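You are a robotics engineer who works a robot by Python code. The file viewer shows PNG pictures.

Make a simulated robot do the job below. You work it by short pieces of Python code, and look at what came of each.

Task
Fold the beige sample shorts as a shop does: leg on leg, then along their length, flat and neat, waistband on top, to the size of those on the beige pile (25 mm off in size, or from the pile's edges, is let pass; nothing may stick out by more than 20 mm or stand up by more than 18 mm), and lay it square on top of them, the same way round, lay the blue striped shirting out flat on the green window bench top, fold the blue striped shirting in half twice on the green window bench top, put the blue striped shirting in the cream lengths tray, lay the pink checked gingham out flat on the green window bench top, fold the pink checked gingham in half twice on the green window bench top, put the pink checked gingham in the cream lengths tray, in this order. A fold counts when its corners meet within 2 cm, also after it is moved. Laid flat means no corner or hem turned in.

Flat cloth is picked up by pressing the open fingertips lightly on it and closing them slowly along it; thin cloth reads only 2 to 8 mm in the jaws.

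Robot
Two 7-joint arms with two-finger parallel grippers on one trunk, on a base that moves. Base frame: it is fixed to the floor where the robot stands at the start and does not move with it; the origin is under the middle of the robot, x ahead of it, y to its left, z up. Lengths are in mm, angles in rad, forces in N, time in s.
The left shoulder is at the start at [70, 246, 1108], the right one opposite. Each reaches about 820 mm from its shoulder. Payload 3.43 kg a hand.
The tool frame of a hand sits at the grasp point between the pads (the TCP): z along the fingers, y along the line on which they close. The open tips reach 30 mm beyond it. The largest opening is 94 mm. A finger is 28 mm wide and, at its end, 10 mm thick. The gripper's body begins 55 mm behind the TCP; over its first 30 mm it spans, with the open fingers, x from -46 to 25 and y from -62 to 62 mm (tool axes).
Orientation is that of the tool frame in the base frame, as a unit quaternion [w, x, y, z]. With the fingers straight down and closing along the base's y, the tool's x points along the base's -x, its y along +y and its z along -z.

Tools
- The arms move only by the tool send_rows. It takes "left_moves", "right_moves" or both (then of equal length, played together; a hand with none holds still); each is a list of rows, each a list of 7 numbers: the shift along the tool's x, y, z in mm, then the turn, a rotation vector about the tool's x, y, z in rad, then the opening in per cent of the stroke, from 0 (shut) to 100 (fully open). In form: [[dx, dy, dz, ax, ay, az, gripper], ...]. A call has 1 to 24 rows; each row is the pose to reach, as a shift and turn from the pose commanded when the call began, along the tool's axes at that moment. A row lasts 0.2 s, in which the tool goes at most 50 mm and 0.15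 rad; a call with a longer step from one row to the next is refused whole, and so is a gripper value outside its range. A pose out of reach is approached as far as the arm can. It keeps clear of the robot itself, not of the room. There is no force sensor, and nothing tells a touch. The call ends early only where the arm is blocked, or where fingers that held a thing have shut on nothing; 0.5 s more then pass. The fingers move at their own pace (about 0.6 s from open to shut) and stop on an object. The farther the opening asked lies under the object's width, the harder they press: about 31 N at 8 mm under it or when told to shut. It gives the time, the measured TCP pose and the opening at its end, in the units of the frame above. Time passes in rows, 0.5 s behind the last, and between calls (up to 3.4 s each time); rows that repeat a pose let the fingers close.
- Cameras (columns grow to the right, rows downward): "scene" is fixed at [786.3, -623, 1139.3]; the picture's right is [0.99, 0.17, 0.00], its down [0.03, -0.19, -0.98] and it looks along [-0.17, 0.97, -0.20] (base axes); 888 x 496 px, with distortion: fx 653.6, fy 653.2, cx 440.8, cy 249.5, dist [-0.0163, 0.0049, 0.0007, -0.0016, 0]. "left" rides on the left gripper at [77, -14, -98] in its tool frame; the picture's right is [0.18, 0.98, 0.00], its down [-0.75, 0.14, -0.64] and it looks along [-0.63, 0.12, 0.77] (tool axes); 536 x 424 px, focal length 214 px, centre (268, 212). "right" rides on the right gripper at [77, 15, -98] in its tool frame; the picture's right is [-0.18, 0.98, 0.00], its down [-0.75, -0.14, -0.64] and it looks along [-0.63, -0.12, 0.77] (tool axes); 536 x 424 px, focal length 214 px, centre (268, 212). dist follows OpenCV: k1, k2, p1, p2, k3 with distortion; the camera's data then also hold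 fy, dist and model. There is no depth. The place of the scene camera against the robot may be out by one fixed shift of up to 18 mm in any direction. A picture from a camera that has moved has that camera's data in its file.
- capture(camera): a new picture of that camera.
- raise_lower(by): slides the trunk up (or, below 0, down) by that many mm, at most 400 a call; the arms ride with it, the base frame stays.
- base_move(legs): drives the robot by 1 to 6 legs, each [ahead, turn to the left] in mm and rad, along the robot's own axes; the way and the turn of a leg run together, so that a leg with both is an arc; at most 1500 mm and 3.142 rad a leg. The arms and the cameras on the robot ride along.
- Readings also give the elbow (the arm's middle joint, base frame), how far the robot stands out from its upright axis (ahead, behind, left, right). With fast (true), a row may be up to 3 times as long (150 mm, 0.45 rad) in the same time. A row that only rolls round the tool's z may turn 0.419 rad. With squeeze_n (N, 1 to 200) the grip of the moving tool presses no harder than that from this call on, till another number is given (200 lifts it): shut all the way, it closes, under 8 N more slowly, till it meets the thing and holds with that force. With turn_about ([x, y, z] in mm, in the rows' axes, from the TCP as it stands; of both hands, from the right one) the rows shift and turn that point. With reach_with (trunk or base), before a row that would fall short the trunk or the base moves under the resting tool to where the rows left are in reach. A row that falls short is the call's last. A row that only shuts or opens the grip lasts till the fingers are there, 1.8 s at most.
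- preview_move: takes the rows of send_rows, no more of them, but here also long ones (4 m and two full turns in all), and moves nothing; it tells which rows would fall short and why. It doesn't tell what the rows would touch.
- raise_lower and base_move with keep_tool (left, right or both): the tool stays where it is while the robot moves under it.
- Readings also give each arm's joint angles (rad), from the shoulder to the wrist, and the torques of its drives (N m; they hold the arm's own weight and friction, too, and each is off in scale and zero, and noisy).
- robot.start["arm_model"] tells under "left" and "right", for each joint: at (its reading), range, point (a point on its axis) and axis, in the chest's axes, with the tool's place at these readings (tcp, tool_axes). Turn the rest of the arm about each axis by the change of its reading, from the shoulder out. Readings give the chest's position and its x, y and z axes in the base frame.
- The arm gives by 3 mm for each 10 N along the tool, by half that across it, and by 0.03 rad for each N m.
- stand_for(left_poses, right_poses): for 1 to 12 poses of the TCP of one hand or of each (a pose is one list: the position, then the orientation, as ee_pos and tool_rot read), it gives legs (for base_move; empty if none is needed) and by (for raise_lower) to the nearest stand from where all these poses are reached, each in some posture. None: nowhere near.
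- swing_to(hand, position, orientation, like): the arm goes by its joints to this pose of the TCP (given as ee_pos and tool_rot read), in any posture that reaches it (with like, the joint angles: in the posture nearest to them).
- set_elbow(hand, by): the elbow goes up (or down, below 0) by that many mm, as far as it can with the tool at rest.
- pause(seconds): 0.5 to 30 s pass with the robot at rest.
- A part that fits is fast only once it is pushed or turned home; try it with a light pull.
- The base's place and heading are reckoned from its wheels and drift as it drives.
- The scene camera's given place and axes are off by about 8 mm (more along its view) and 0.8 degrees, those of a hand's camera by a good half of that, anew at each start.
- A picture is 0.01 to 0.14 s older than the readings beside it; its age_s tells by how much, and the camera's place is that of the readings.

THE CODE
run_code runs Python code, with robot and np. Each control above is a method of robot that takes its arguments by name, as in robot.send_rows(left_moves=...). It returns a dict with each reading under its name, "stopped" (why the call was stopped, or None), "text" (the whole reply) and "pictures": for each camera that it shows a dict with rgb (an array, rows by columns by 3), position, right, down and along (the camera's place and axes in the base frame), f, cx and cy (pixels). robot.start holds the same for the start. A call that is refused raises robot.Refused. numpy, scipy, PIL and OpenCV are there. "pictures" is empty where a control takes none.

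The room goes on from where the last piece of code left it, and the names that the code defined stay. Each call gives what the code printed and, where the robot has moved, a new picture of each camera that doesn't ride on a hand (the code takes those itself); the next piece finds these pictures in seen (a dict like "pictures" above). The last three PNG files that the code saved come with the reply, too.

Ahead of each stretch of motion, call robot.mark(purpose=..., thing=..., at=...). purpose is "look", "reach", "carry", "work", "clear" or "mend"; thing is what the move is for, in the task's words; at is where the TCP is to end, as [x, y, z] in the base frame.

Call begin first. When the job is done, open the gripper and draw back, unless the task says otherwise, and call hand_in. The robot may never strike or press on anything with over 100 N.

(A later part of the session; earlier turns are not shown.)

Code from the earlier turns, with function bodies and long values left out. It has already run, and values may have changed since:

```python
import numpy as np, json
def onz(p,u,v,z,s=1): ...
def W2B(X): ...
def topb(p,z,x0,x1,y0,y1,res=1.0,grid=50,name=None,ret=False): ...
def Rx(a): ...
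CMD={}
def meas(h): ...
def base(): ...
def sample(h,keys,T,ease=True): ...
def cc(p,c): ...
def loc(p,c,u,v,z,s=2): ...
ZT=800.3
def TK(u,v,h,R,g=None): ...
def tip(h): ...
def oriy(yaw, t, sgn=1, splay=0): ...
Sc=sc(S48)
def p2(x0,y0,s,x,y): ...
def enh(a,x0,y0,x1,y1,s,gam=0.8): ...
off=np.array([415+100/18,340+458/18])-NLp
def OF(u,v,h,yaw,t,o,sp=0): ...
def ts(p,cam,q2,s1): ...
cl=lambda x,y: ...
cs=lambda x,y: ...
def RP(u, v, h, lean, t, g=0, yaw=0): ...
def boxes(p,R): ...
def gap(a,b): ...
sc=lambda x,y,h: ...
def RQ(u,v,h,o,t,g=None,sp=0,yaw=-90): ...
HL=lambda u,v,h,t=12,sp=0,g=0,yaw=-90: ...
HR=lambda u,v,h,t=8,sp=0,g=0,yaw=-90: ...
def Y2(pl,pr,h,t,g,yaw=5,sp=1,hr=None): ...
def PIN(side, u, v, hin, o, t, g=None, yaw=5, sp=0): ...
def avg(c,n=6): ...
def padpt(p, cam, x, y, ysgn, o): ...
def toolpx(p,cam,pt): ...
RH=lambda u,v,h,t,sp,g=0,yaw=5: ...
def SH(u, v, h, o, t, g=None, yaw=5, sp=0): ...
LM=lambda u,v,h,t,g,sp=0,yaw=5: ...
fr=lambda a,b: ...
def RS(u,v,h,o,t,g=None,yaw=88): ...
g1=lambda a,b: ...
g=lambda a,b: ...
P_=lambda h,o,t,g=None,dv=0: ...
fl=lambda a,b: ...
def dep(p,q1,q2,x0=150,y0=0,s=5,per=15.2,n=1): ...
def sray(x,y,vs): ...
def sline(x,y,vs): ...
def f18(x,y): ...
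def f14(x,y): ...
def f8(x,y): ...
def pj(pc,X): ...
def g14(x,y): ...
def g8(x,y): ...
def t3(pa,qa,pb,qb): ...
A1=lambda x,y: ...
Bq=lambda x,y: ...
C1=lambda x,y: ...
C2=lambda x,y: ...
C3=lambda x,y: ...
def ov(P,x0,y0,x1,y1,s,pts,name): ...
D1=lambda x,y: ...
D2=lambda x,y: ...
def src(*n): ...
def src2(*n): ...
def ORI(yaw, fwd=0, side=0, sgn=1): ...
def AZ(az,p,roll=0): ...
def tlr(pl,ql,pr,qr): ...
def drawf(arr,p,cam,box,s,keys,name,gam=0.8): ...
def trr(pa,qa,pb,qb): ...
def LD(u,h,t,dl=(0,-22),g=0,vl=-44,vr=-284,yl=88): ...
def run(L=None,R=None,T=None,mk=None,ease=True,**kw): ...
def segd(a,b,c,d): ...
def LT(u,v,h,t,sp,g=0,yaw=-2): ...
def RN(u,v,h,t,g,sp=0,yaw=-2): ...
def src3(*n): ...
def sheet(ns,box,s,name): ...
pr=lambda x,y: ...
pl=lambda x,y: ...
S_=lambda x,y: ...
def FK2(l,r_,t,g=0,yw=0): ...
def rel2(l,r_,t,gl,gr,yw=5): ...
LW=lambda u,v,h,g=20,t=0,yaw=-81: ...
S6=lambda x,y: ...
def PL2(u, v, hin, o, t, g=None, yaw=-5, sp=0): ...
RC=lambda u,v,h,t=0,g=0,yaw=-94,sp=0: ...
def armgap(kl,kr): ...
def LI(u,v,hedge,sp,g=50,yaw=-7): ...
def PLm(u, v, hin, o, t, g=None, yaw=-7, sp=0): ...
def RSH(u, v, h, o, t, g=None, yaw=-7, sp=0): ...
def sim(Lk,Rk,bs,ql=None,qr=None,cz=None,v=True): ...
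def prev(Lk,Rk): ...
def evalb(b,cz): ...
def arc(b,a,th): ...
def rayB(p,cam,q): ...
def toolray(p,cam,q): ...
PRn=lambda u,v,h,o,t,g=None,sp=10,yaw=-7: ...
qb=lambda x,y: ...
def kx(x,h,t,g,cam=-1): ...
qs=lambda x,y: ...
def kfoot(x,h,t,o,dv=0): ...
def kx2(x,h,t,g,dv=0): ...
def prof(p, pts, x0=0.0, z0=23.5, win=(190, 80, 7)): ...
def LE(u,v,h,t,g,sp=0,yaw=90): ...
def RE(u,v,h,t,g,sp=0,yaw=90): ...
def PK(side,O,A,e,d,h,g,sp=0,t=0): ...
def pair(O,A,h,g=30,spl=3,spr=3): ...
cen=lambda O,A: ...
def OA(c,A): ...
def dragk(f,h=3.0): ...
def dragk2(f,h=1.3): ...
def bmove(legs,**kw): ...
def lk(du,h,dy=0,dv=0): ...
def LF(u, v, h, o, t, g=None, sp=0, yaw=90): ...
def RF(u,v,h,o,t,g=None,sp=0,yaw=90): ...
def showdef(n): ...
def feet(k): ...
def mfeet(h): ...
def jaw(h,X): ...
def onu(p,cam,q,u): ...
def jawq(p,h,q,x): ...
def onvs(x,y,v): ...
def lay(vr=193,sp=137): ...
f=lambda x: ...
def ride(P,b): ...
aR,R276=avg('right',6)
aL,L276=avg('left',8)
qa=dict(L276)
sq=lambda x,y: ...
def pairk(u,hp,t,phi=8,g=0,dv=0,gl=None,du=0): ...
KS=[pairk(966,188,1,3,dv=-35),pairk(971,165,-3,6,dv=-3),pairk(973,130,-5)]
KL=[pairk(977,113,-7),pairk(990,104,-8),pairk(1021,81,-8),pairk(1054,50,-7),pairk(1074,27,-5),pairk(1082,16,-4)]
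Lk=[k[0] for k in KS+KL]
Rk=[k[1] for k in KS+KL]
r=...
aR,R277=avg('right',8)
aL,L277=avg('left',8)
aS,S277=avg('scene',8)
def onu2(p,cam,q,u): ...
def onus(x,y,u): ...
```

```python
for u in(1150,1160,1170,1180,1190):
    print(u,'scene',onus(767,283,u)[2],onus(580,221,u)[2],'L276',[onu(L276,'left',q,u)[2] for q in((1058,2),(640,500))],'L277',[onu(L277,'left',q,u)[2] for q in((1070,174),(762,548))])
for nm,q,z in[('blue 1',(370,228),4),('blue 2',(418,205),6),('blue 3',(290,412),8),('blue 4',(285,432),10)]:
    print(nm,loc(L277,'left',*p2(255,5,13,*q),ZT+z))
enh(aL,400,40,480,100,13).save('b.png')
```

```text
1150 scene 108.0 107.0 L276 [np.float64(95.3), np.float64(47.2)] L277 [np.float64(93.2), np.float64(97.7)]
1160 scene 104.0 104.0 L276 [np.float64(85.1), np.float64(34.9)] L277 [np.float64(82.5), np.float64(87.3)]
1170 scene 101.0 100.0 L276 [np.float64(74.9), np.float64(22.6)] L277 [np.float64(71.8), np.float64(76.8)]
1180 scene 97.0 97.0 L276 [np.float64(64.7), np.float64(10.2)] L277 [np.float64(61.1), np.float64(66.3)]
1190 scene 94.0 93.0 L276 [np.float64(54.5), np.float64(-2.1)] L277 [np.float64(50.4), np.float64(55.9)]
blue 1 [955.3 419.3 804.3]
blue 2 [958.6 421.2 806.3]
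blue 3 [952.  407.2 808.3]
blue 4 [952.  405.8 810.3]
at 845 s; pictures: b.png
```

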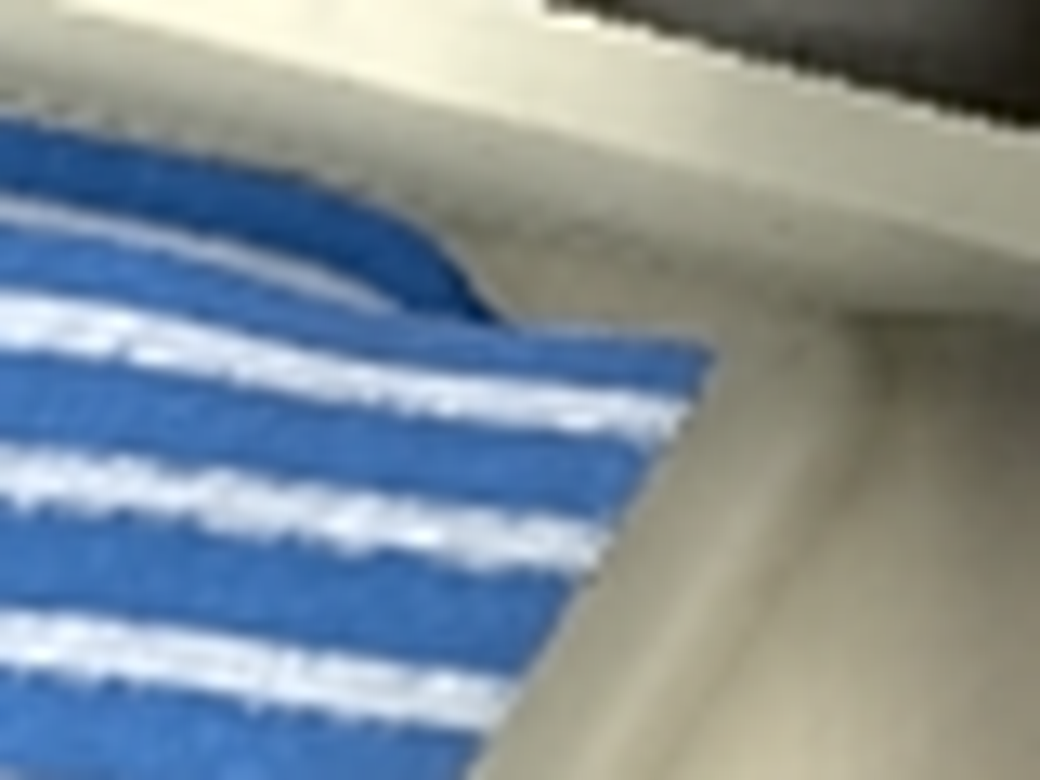

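```python
def col(a,x,y0,y1):
    v=a[y0:y1,x-1:x+2].mean((1,2));d=np.diff(v);idx=[i for i in range(1,len(d)-1) if abs(d[i])>5 and abs(d[i])>=abs(d[i-1]) and abs(d[i])>abs(d[i+1])]
    return [(round(y0+i+0.5+0.5*(d[i-1]-d[i+1])/(d[i-1]-2*d[i]+d[i+1]),1),round(d[i])) for i in idx]
for x in(700,730,800,870): print('scene',x,col(aS,x,200,400))
for x in(430,470,520): print('left',x,col(aL,x,60,330))
enh(aS,560,150,888,400,3,0.7).save('a.png');enh(aL,360,20,536,340,3,0.7).save('b.png');enh(aR,0,60,200,340,3,0.7).save('c.png')
```

```text
scene 700 [(np.float64(229.5), -83), (np.float64(233.8), -28), (np.float64(262.5), -16), (np.float64(281.1), 6), (np.float64(310.0), 6), (np.float64(314.6), -14), (np.float64(319.4), 6)]
scene 730 [(np.float64(237.2), -54), (np.float64(239.7), 6), (np.float64(242.2), -32), (np.float64(272.6), -22), (np.float64(307.2), 6), (np.float64(328.4), -11)]
scene 800 [(np.float64(255.4), -69), (np.float64(257.7), 11), (np.float64(261.8), -27), (np.float64(278.3), -6), (np.float64(296.2), -19)]
scene 870 [(np.float64(273.5), -80), (np.float64(276.2), 12), (np.float64(280.8), -29), (np.float64(319.4), -40), (np.float64(343.6), 18)]
left 430 [(np.float64(62.6), 15), (np.float64(67.8), 40), (np.float64(70.9), -24), (np.float64(77.8), 35), (np.float64(81.5), -56), (np.float64(90.5), 42), (np.float64(94.7), -41), (np.float64(103.7), 28), (np.float64(107.3), -17), (np.float64(117.5), -6), (np.float64(176.8), -10), (np.float64(178.2), -9), (np.float64(198.3), 6), (np.float64(210.3), -9), (np.float64(214.0), 11), (np.float64(219.4), 16), (np.float64(274.2), 16), (np.float64(302.8), 33)]
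left 470 [(np.float64(63.4), -13), (np.float64(124.0), -17), (np.float64(164.7), 13), (np.float64(236.7), 10), (np.float64(269.5), 57)]
left 520 [(np.float64(103.8), 15), (np.float64(189.2), 7), (np.float64(228.0), 53)]
at 845 s; pictures: a.png, b.png, c.png
```

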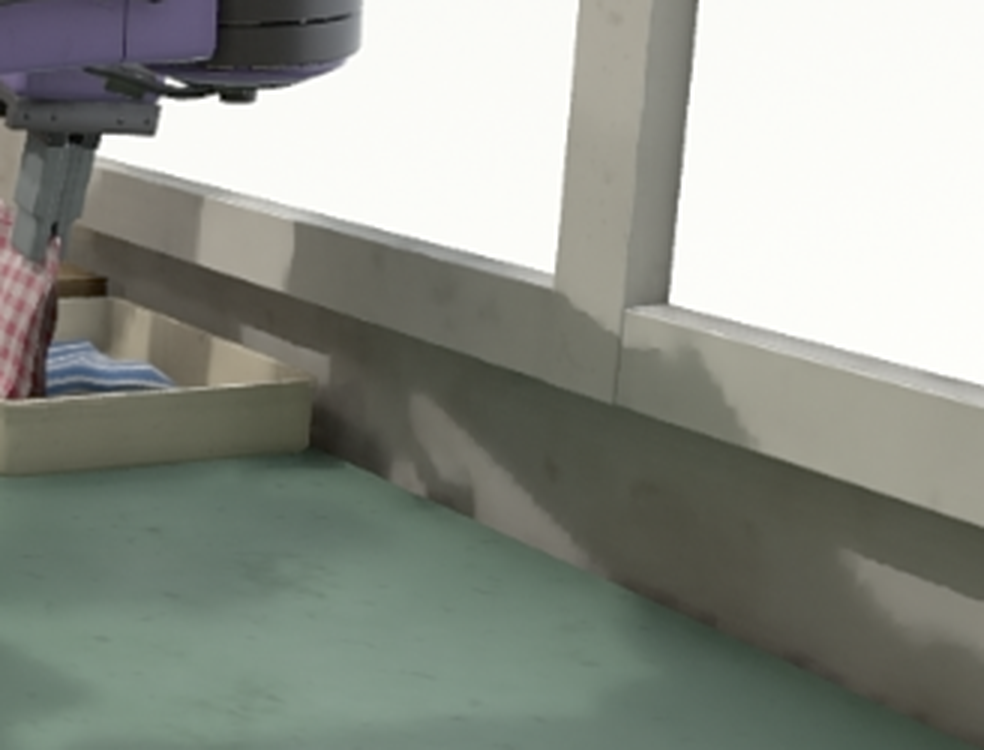

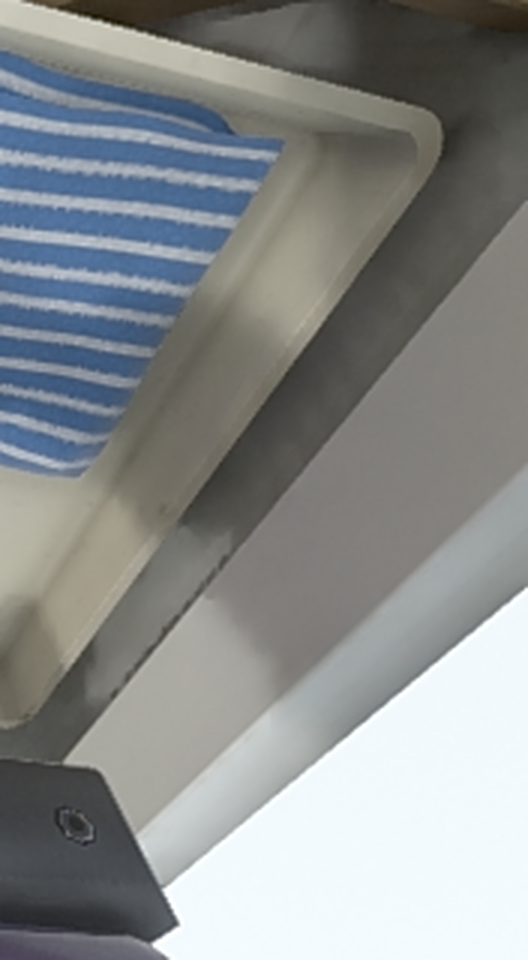

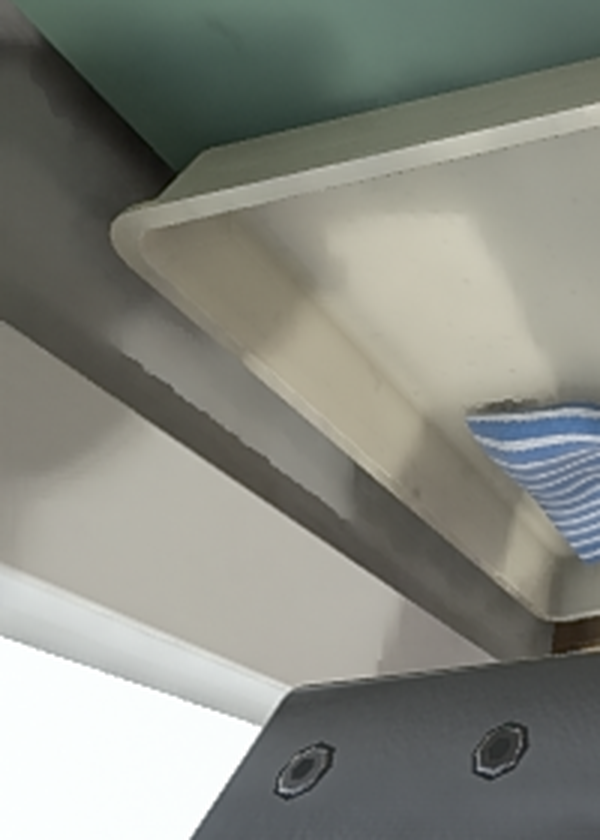

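```python
def sray(x,y):
    o=W2B(np.array(Sc['position'],float));A=W2B(onz(Sc,2*(x-off[0])+.5,2*(y-off[1])+.5,700. if y>130 else 1400.,2));o=o.copy();d=A-o;o[2]-=ZT;return o,d/np.linalg.norm(d)
def hline(o,d,u): return o[2]+d[2]*(u-o[0])/d[0]
E={'bottom':dict(S=[(700,262.5),(870,319.4)],L=[(520,103.8),(470,164.7),(430,214.0)],R=[(2,168),(165,281)]),
   'top':dict(S=[(700,233.8),(870,280.8)],L=[(520,189.2),(470,236.7),(430,274.2)],R=[(2,249),(95,288)]),
   'glass':dict(S=[(700,229.5),(870,273.5)],L=[(520,228),(470,269.5),(430,302.8)],R=[(2,272),(88,302)])}
for nm,e in E.items():
    print(nm)
    for u in(1140,1160,1180,1200):
        print(' ',u,'S',[round(hline(*sray(*q),u)) for q in e['S']],'L',[round(hline(*rayB(L277,'left',(2*q[0]+.5,2*q[1]+.5)),u)) for q in e['L']],'R',[round(hline(*rayB(R277,'right',(2*q[0]+.5,2*q[1]+.5)),u)) for q in e['R']])
print('scene bench back edge',[ (lambda o,d:(o+d*(0-o[2])/d[2]).round().tolist())(*sray(*q)) for q in((700,314.6),(730,328.4),(800,360))])
print('scene tray far rim corner',(lambda o,d:(o+d*(52-o[2])/d[2]).round().tolist())(*sray(664,276)))
print('right cam bench back edge',[loc(R277,'right',2*q[0],2*q[1],ZT) for q in((8,62),(58,116))])
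print('cams',rayB(L277,'left',(500,400))[0].round(),rayB(R277,'right',(500,400))[0].round())
```

```text
bottom
  1140 S [108, 109] L [104, 105, 106] R [106, 106]
  1160 S [101, 102] L [82, 83, 85] R [91, 91]
  1180 S [94, 95] L [61, 62, 64] R [75, 76]
  1200 S [87, 87] L [39, 41, 43] R [60, 60]
top
  1140 S [156, 155] L [151, 152, 152] R [151, 151]
  1160 S [151, 149] L [135, 136, 136] R [141, 141]
  1180 S [145, 144] L [119, 120, 120] R [131, 131]
  1200 S [139, 138] L [103, 104, 105] R [121, 120]
glass
  1140 S [164, 164] L [171, 171, 172] R [163, 163]
  1160 S [158, 158] L [157, 158, 158] R [155, 154]
  1180 S [153, 153] L [143, 144, 145] R [146, 146]
  1200 S [147, 147] L [129, 130, 131] R [137, 137]
scene bench back edge [[1181.0, 71.0, 0.0], [1180.0, -10.0, 0.0], [1182.0, -163.0, 0.0]]
scene tray far rim corner [1161.0, 159.0, 52.0]
right cam bench back edge [array([1168.5,  121.5,  800.3]), array([1169.4,  168.4,  800.3])]
cams [966. 395. 290.] [972.  91. 236.]
at 845 s; pictures: none, as the robot has not moved
```

```python
for h,p,pts in(('left',L277,[(268,492),(199,607),(785,551),(839,657),(800,672),(225,622)]),('right',R276,[(190,579),(893,497)])):
    for q in pts:
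        o,d=toolray(p,h,q);print(h,q,[(o+d*(x-o[0])/d[0]).round(1).tolist() for x in(20,25,30)])
print(onvs(562,188,165),onvs(613,190,140),onvs(612,186,140))
enh(aS,520,150,650,250,8,0.7).save('a.png')
sq=lambda x,y:(490+x/5-.5,150+y/5-.5)
print('ridge L',[(z,loc(L277,'left',*p2(100,0,3,538,314),ZT+z)[:2].tolist()) for z in(42,46,50)])
print('wall L',[loc(L277,'left',*p2(100,0,3,*q),ZT+52)[:2].tolist() for q in((478,150),(450,350))],'wall R',[loc(R277,'right',*p2(100,0,3,*q),ZT+52)[:2].tolist() for q in((558,285),(578,520),(300,303))])
print('loop R',[(z,loc(R277,'right',*p2(100,0,3,*q),ZT+z)[:2].tolist()) for q,z in(((541,295),40),((447,275),40))])
```

```text
left (268, 492) [[20.0, -47.5, -52.1], [25.0, -44.8, -55.9], [30.0, -42.0, -59.8]]
left (199, 607) [[20.0, -47.1, -72.4], [25.0, -44.4, -74.7], [30.0, -41.7, -76.9]]
left (785, 551) [[20.0, 49.7, -51.8], [25.0, 44.8, -55.6], [30.0, 39.9, -59.5]]
left (839, 657) [[20.0, 49.7, -71.7], [25.0, 44.8, -74.0], [30.0, 39.9, -76.3]]
left (800, 672) [[20.0, 41.2, -74.5], [25.0, 37.0, -76.6], [30.0, 32.8, -78.7]]
left (225, 622) [[20.0, -43.0, -74.1], [25.0, -40.6, -76.2], [30.0, -38.2, -78.3]]
right (190, 579) [[20.0, -95.6, -104.1], [25.0, -88.2, -107.5], [30.0, -80.7, -110.9]]
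right (893, 497) [[20.0, 134.3, -59.9], [25.0, 130.8, -65.4], [30.0, 127.3, -70.9]]
[948. 165. 226.] [1034.  140.  222.] [1032.  140.  230.]
ridge L [(42, [968.9, 352.5]), (46, [968.8, 353.2]), (50, [968.8, 353.9])]
wall L [[940.7, 393.0], [941.6, 336.3]] wall R [[945.8, 171.6], [945.4, 257.8], [1015.3, 162.2]]
loop R [(40, [949.4, 178.6]), (40, [975.4, 167.8])]
at 845 s; pictures: a.png
```

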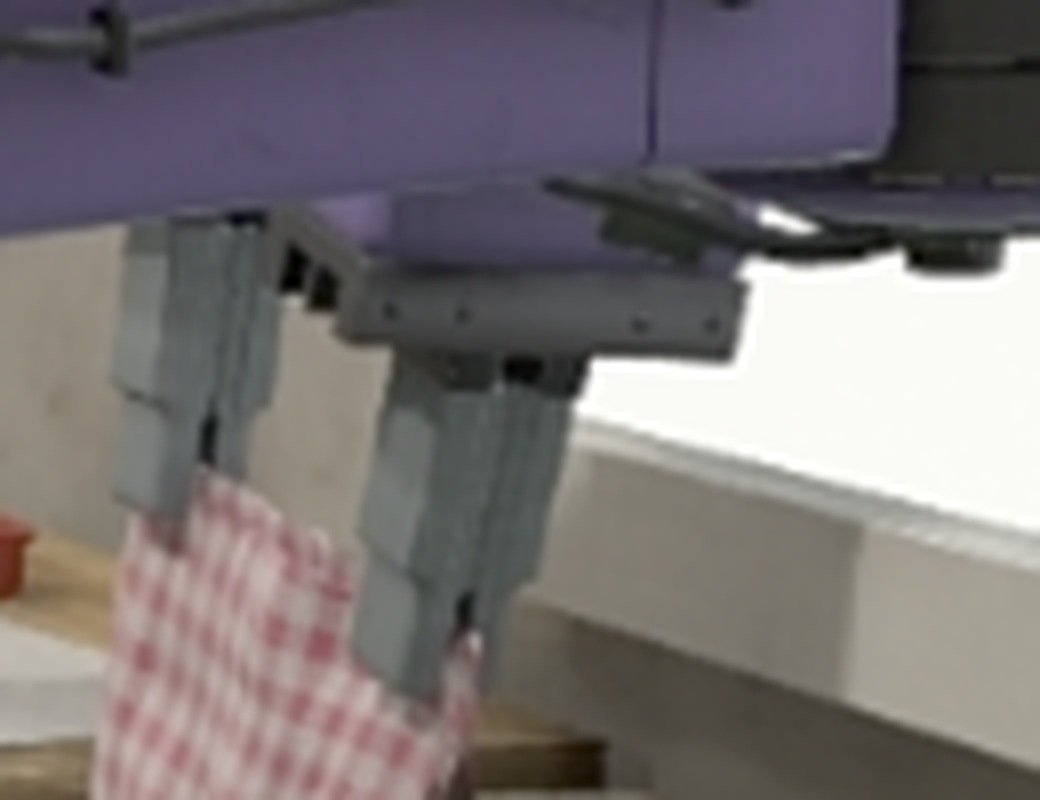

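```python
KL=[pairk(977,113,-7),pairk(989,103,-8),pairk(1017,80,-8)]
r=run(L=[k[0] for k in KL],R=[k[1] for k in KL],T=[2,1,3],mk='carry')
print(tip('left'),tip('right'))
aR,R278=avg('right',8);aL,L278=avg('left',8);aS,S278=avg('scene',8)
enh(aR,130,40,430,260,3).save('a.png');enh(aS,490,170,690,330,5,0.7).save('b.png');enh(aL,100,0,436,250,3).save('c.png')
```

```text
rows 6 {'left': [16.064, 0.019], 'right': [16.064, 0.019]}
every row is in reach
rows 6 {'left': [16.064, 0.019], 'right': [16.064, 0.019]}
t 846.6 stopped None base [469.2  49.9  13.4] chest z 1102.3
left [1017.9  324.   934.7] err [-0.7  0.3 -0.2] rot err [ 0.1  0.1 -0. ] open 3.5 q [1.9, 0.28, 1.03, 1.09, -0.49, -1.81, -0.54] elbow [ 734.  428. 1181.]
right [1020.7  183.6  915.4] err [-0.5  0.8  0.3] rot err [ 0.1 -0.1  0.2] open 3.5 q [1.54, 0.26, 1.6, 1.18, -0.85, -1.75, 0.08] elbow [ 883. -149. 1096.]
[1013.7  325.5  104.7] [1016.6  189.8   86. ]
at 847 s; pictures: scene, a.png, b.png, c.png
```

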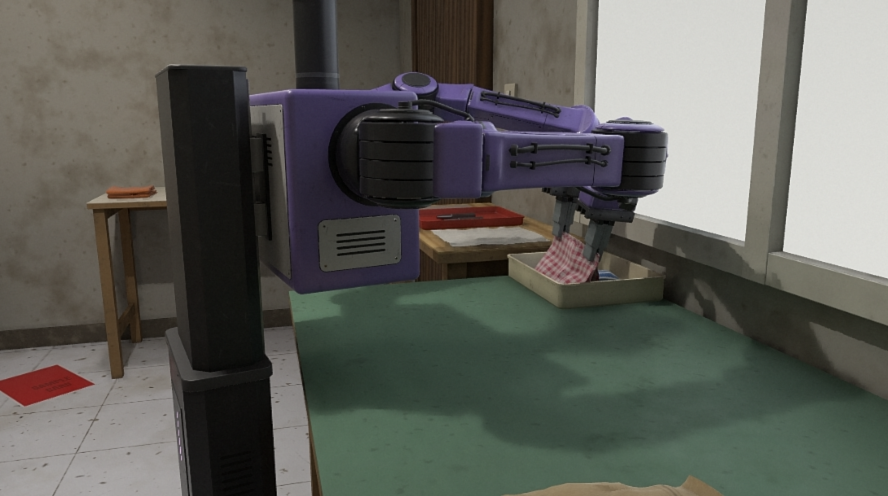

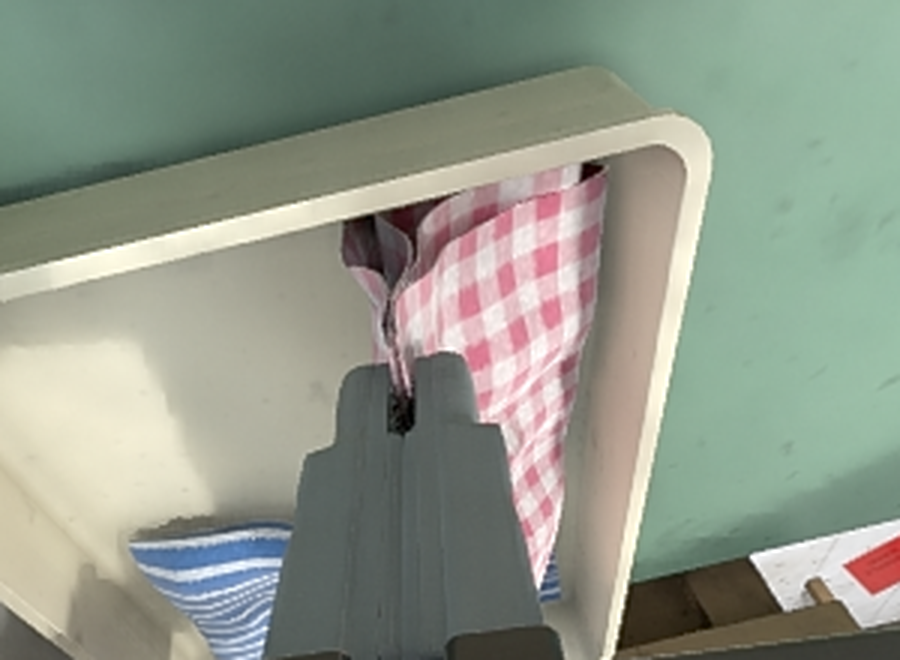

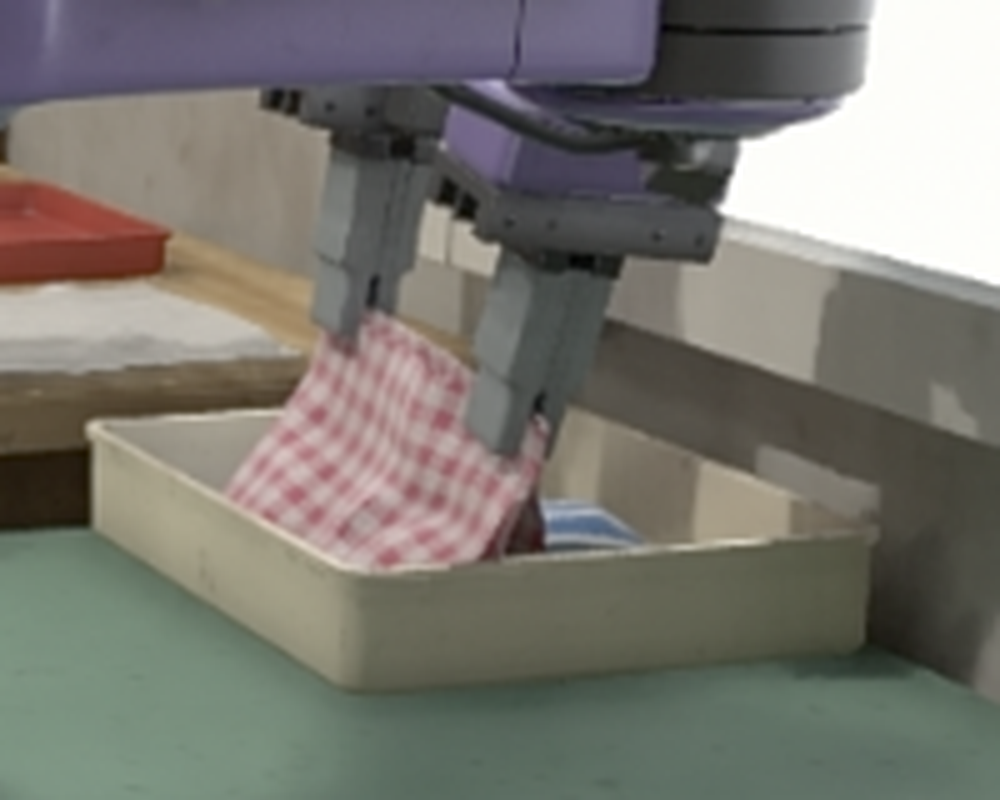

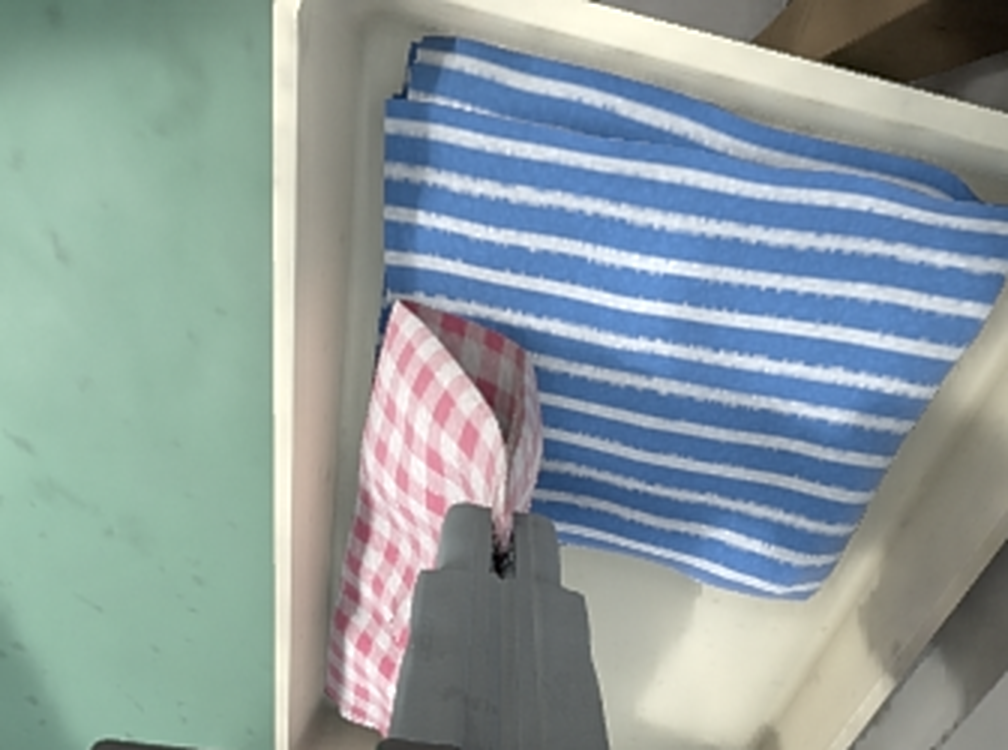

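```python
KL=[pairk(1047,51,-6),pairk(1065,29,-2),pairk(1071,18,0)]
r=run(L=[k[0] for k in KL],R=[k[1] for k in KL],T=[3,3,2],mk='carry')
print(tip('left'),tip('right'))
aR,R279=avg('right',10);aL,L279=avg('left',10);aS,S279=avg('scene',8)
enh(aR,170,40,500,280,3).save('a.png');enh(aS,490,170,690,330,5,0.7).save('b.png');enh(aL,60,0,396,280,3).save('c.png')
```

```text
rows 8 {'left': [15.497, 0.026], 'right': [15.496, 0.026]}
every row is in reach
rows 8 {'left': [15.497, 0.026], 'right': [15.496, 0.026]}
t 848.7 stopped None base [469.2  49.9  13.3] chest z 1104.0
left [1067.6  332.4  874.5] err [-0.8  0.2  0.8] rot err [-0.1  0.1 -0.1] open 3.5 q [1.75, 0.2, 1.01, 0.89, -0.68, -1.57, -0.74] elbow [ 752.  406. 1141.]
right [1070.6  191.3  855.2] err [-0.4  0.1  1.2] rot err [0.2 0.1 0.4] open 3.5 q [1.45, 0.16, 1.58, 0.97, -1.09, -1.57, -0.11] elbow [ 878. -121. 1069.]
[1067.6  333.9   44.2] [1070.5  197.7   25.6]
at 849 s; pictures: scene, a.png, b.png, c.png
```

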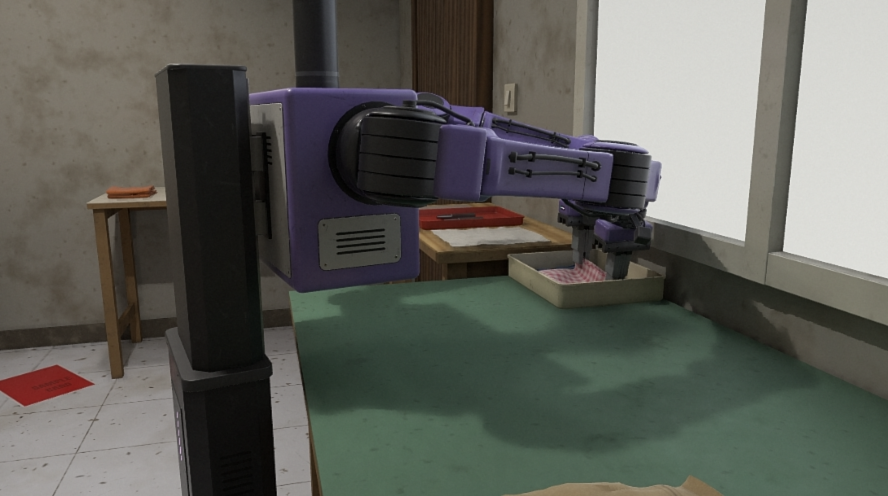

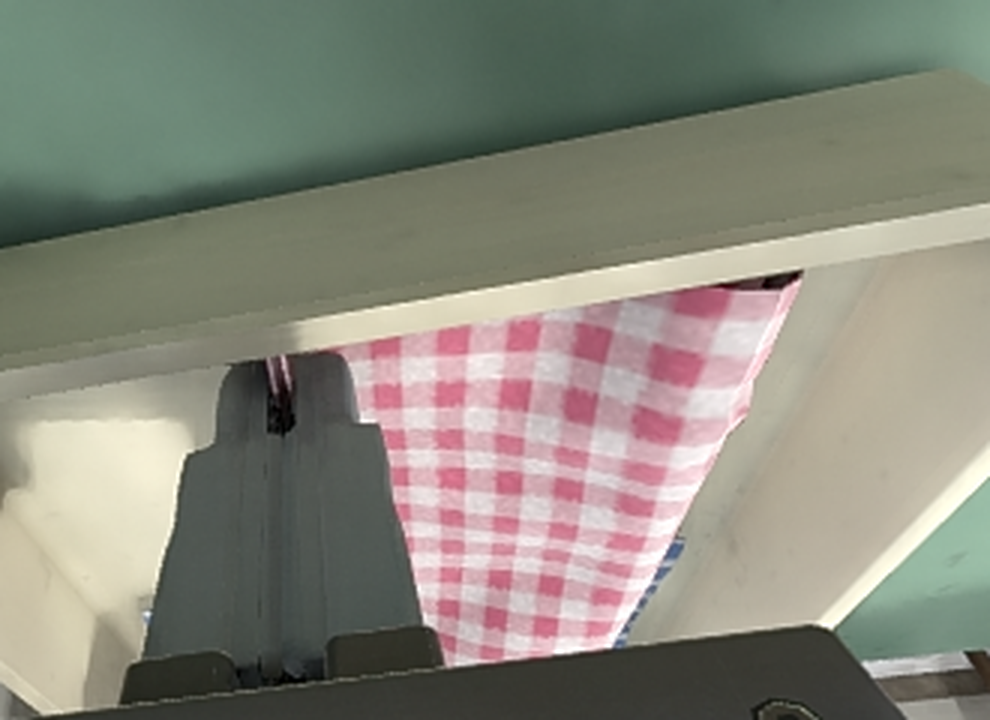

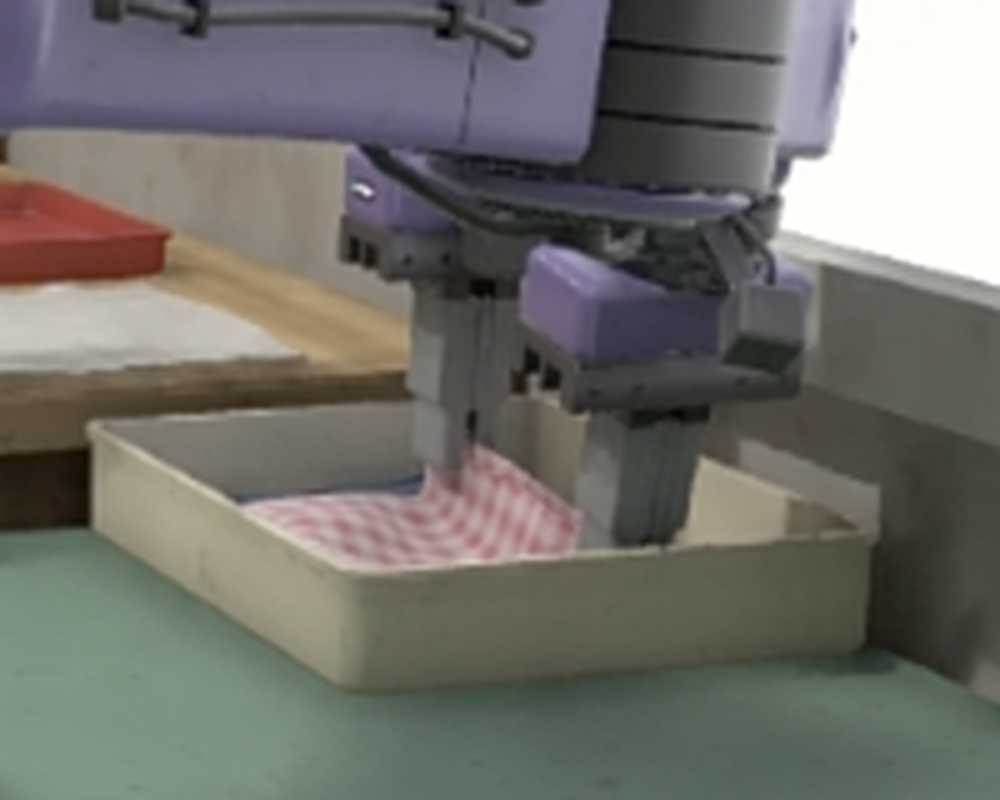

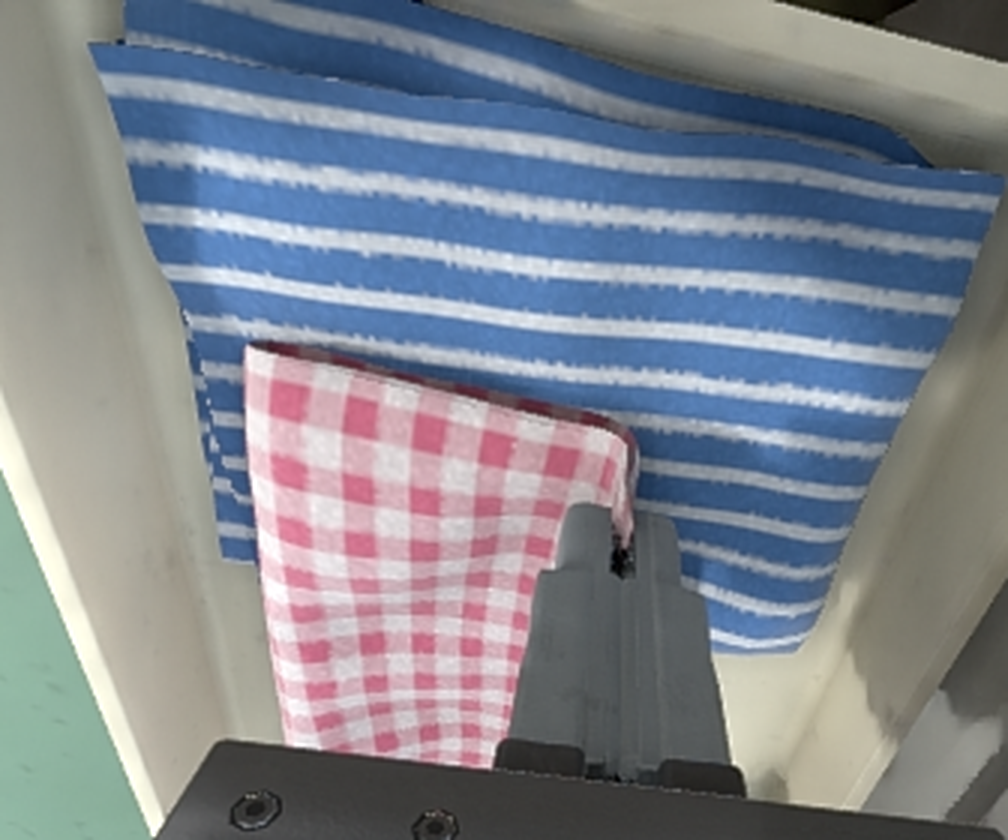

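```python
KL=[pairk(1075,19,0,g=16),pairk(1075.5,23,0,g=52),pairk(1075,27,0,g=54)]
r=run(L=[k[0] for k in KL],R=[k[1] for k in KL],T=[2,3,1],mk='clear',ease=False)
print(tip('left'),tip('right'))
aR,R280=avg('right',10);aL,L280=avg('left',10);aS,S280=avg('scene',8)
enh(aR,130,40,460,280,3).save('a.png');enh(aS,490,170,690,330,5,0.7).save('b.png');enh(aL,60,0,396,280,3).save('c.png')
```

```text
rows 6 {'left': [4.031, 0.0], 'right': [4.031, 0.0]}
every row is in reach
rows 6 {'left': [4.031, 0.0], 'right': [4.031, 0.0]}
t 850.8 stopped None base [469.2  49.9  13.4] chest z 1101.7
left [1071.8  331.   882.9] err [-0.7  0.   0.3] rot err [-0.1  0.1 -0.3] open 54.8 q [1.75, 0.19, 1.05, 0.86, -0.68, -1.61, -0.73] elbow [ 753.  404. 1138.]
right [1074.5  190.8  863.4] err [-0.5  0.8  0.5] rot err [0.1 0.1 0.3] open 54.8 q [1.47, 0.16, 1.58, 0.96, -1.07, -1.59, -0.11] elbow [ 878. -120. 1072.]
[1071.8  332.5   52.6] [1074.4  197.    33.8]
at 851 s; pictures: scene, a.png, b.png, c.png
```

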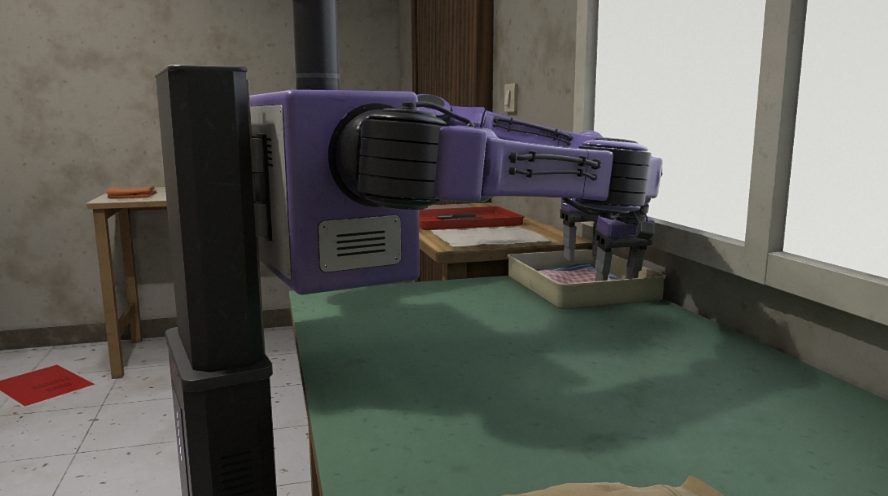

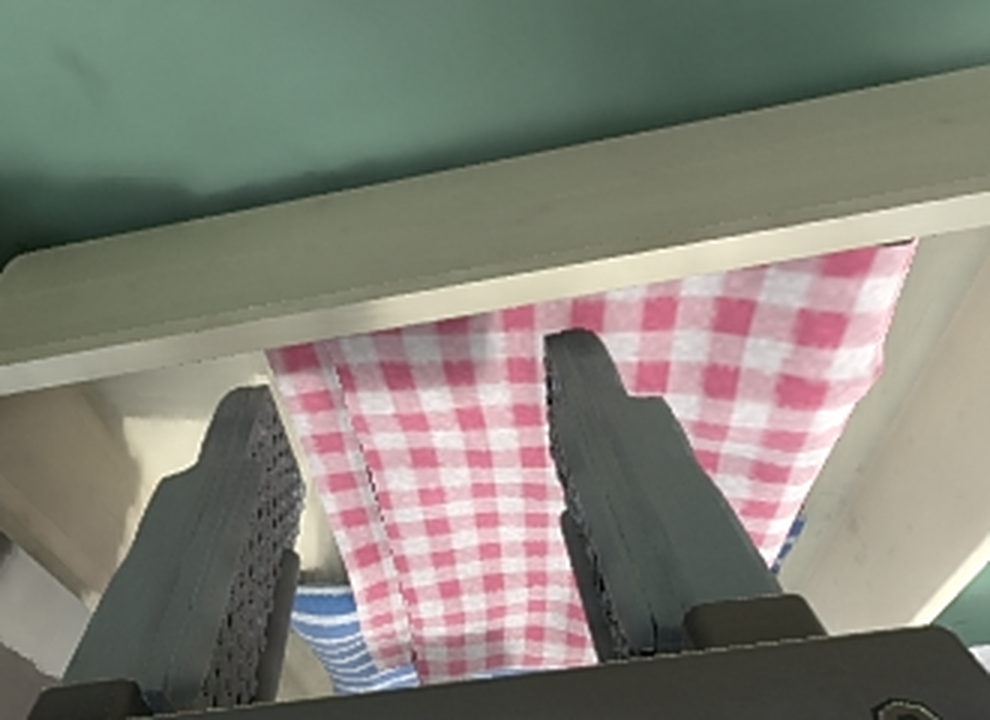

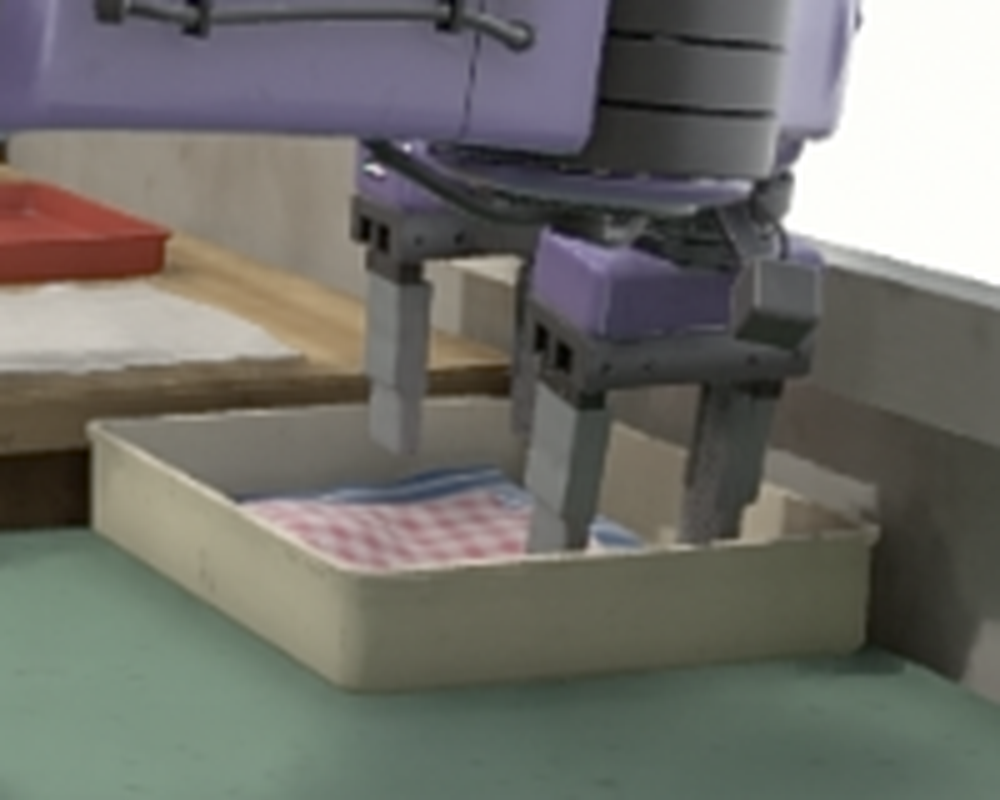

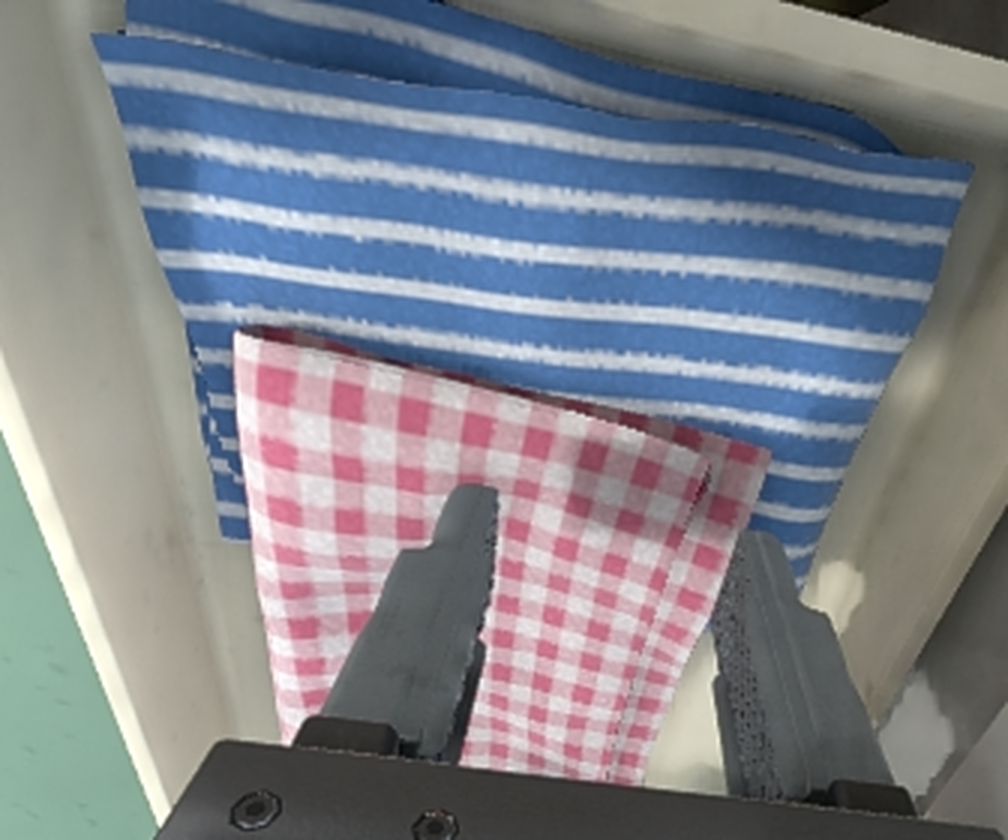

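```python
Lk=[LE(1062,342,82,0,54,0,91),LE(1025,388,122,0,54,8,91)]
Rk=[RE(1066,200,58,0,54,8,91),RE(1050,228,72,0,54,-8,91)]
T=[2,4]
SL=sample('left',Lk,T);SR=sample('right',Rk,T);print([gap(a,b) for a,b in zip(SL,SR)])
_,_,o=sim(Lk,Rk,[base()]*2)
if min(x[0] for x in o)>140: r=run(L=Lk,R=Rk,T=T,mk='clear')
print(tip('left'),tip('right'))
aR,R281=avg('right',14);aL,L281=avg('left',14);aS,S281=avg('scene',8)
enh(aR,100,0,436,280,3).save('a.png');enh(aL,120,0,456,280,3).save('c.png')
```

```text
[58, 61, 63, 62, 59, 57]
b [469.  50.  13.] gap 61 arm 173 L [ 1.81  0.28  1.07  0.94 -0.63 -1.64 -0.73] 0 R [ 1.53  0.11  1.56  0.94 -1.01 -1.7  -0.02] 0
b [469.  50.  13.] gap 57 arm 154 L [ 1.9   0.54  1.12  1.14 -0.55 -1.68 -0.78] 0 R [ 1.55 -0.37  1.56  0.29 -0.98 -2.04 -0.02] 1
rows 6 {'left': [22.188, 0.042], 'right': [13.809, 0.084]}
every row is in reach
rows 6 {'left': [22.188, 0.042], 'right': [13.809, 0.084]}
t 852.8 stopped None base [469.2  49.9  13.3] chest z 1101.7
left [1024.4  391.8  952.3] err [-0.5 -0.4  0.3] rot err [-0.1 -0.1 -0.1] open 54.8 q [1.92, 0.53, 1.09, 1.15, -0.54, -1.66, -0.79] elbow [ 696.  488. 1178.]
right [1049.8  232.   902.2] err [-0.2 -0.2  0.2] rot err [ 0.2 -0.1  0.1] open 54.8 q [1.57, -0.35, 1.46, 0.33, -0.88, -2.01, -0.02] elbow [ 819.   13. 1099.]
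[1024.6  387.6  122.3] [1049.9  227.9   72.2]
at 853 s; pictures: scene, a.png, c.png
```

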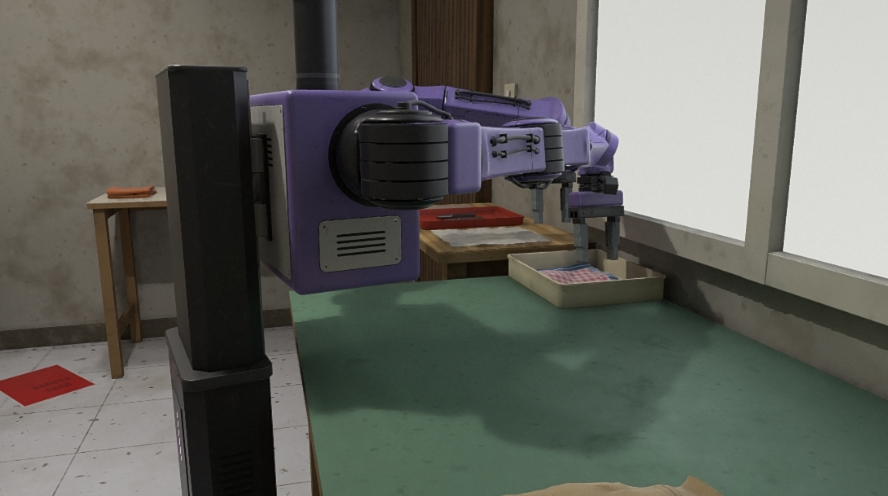

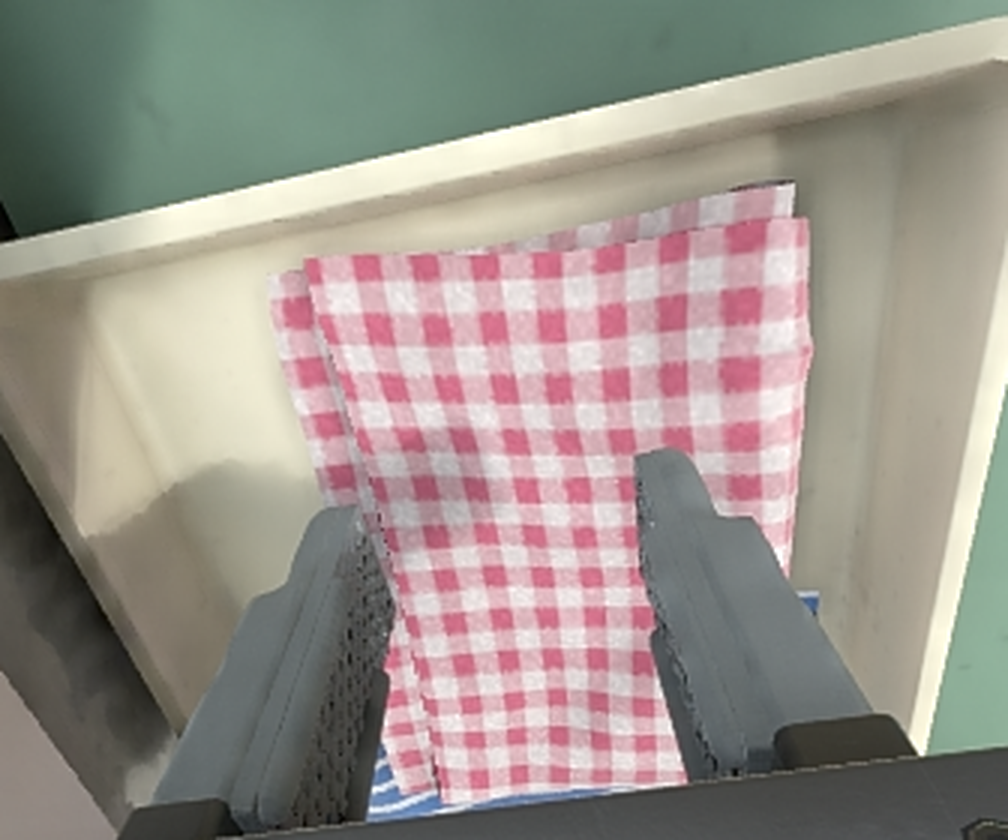

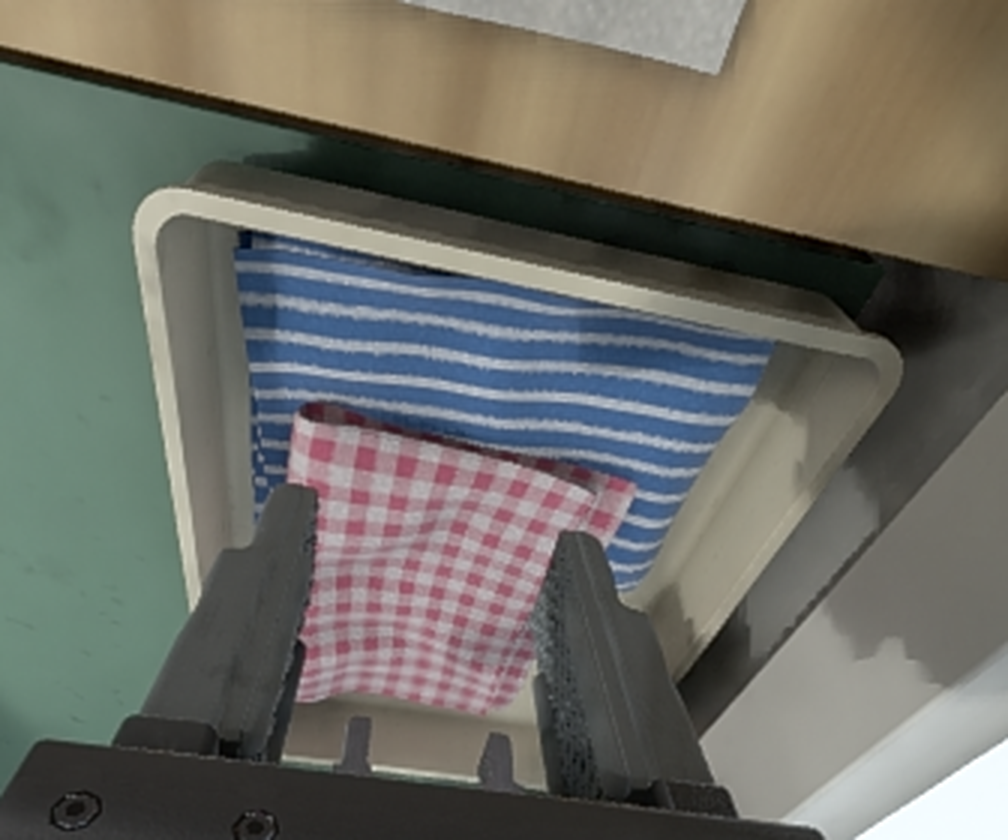

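```python
aR,R281=avg('right',24);aL,L281=avg('left',24)
enh(aR,180,75,230,125,20,1.0).save('a.png');enh(aL,265,205,305,245,22,1.0).save('b.png');enh(aL,300,145,345,185,22,1.0).save('c.png')
```

```text
at 853 s; pictures: a.png, b.png, c.png
```

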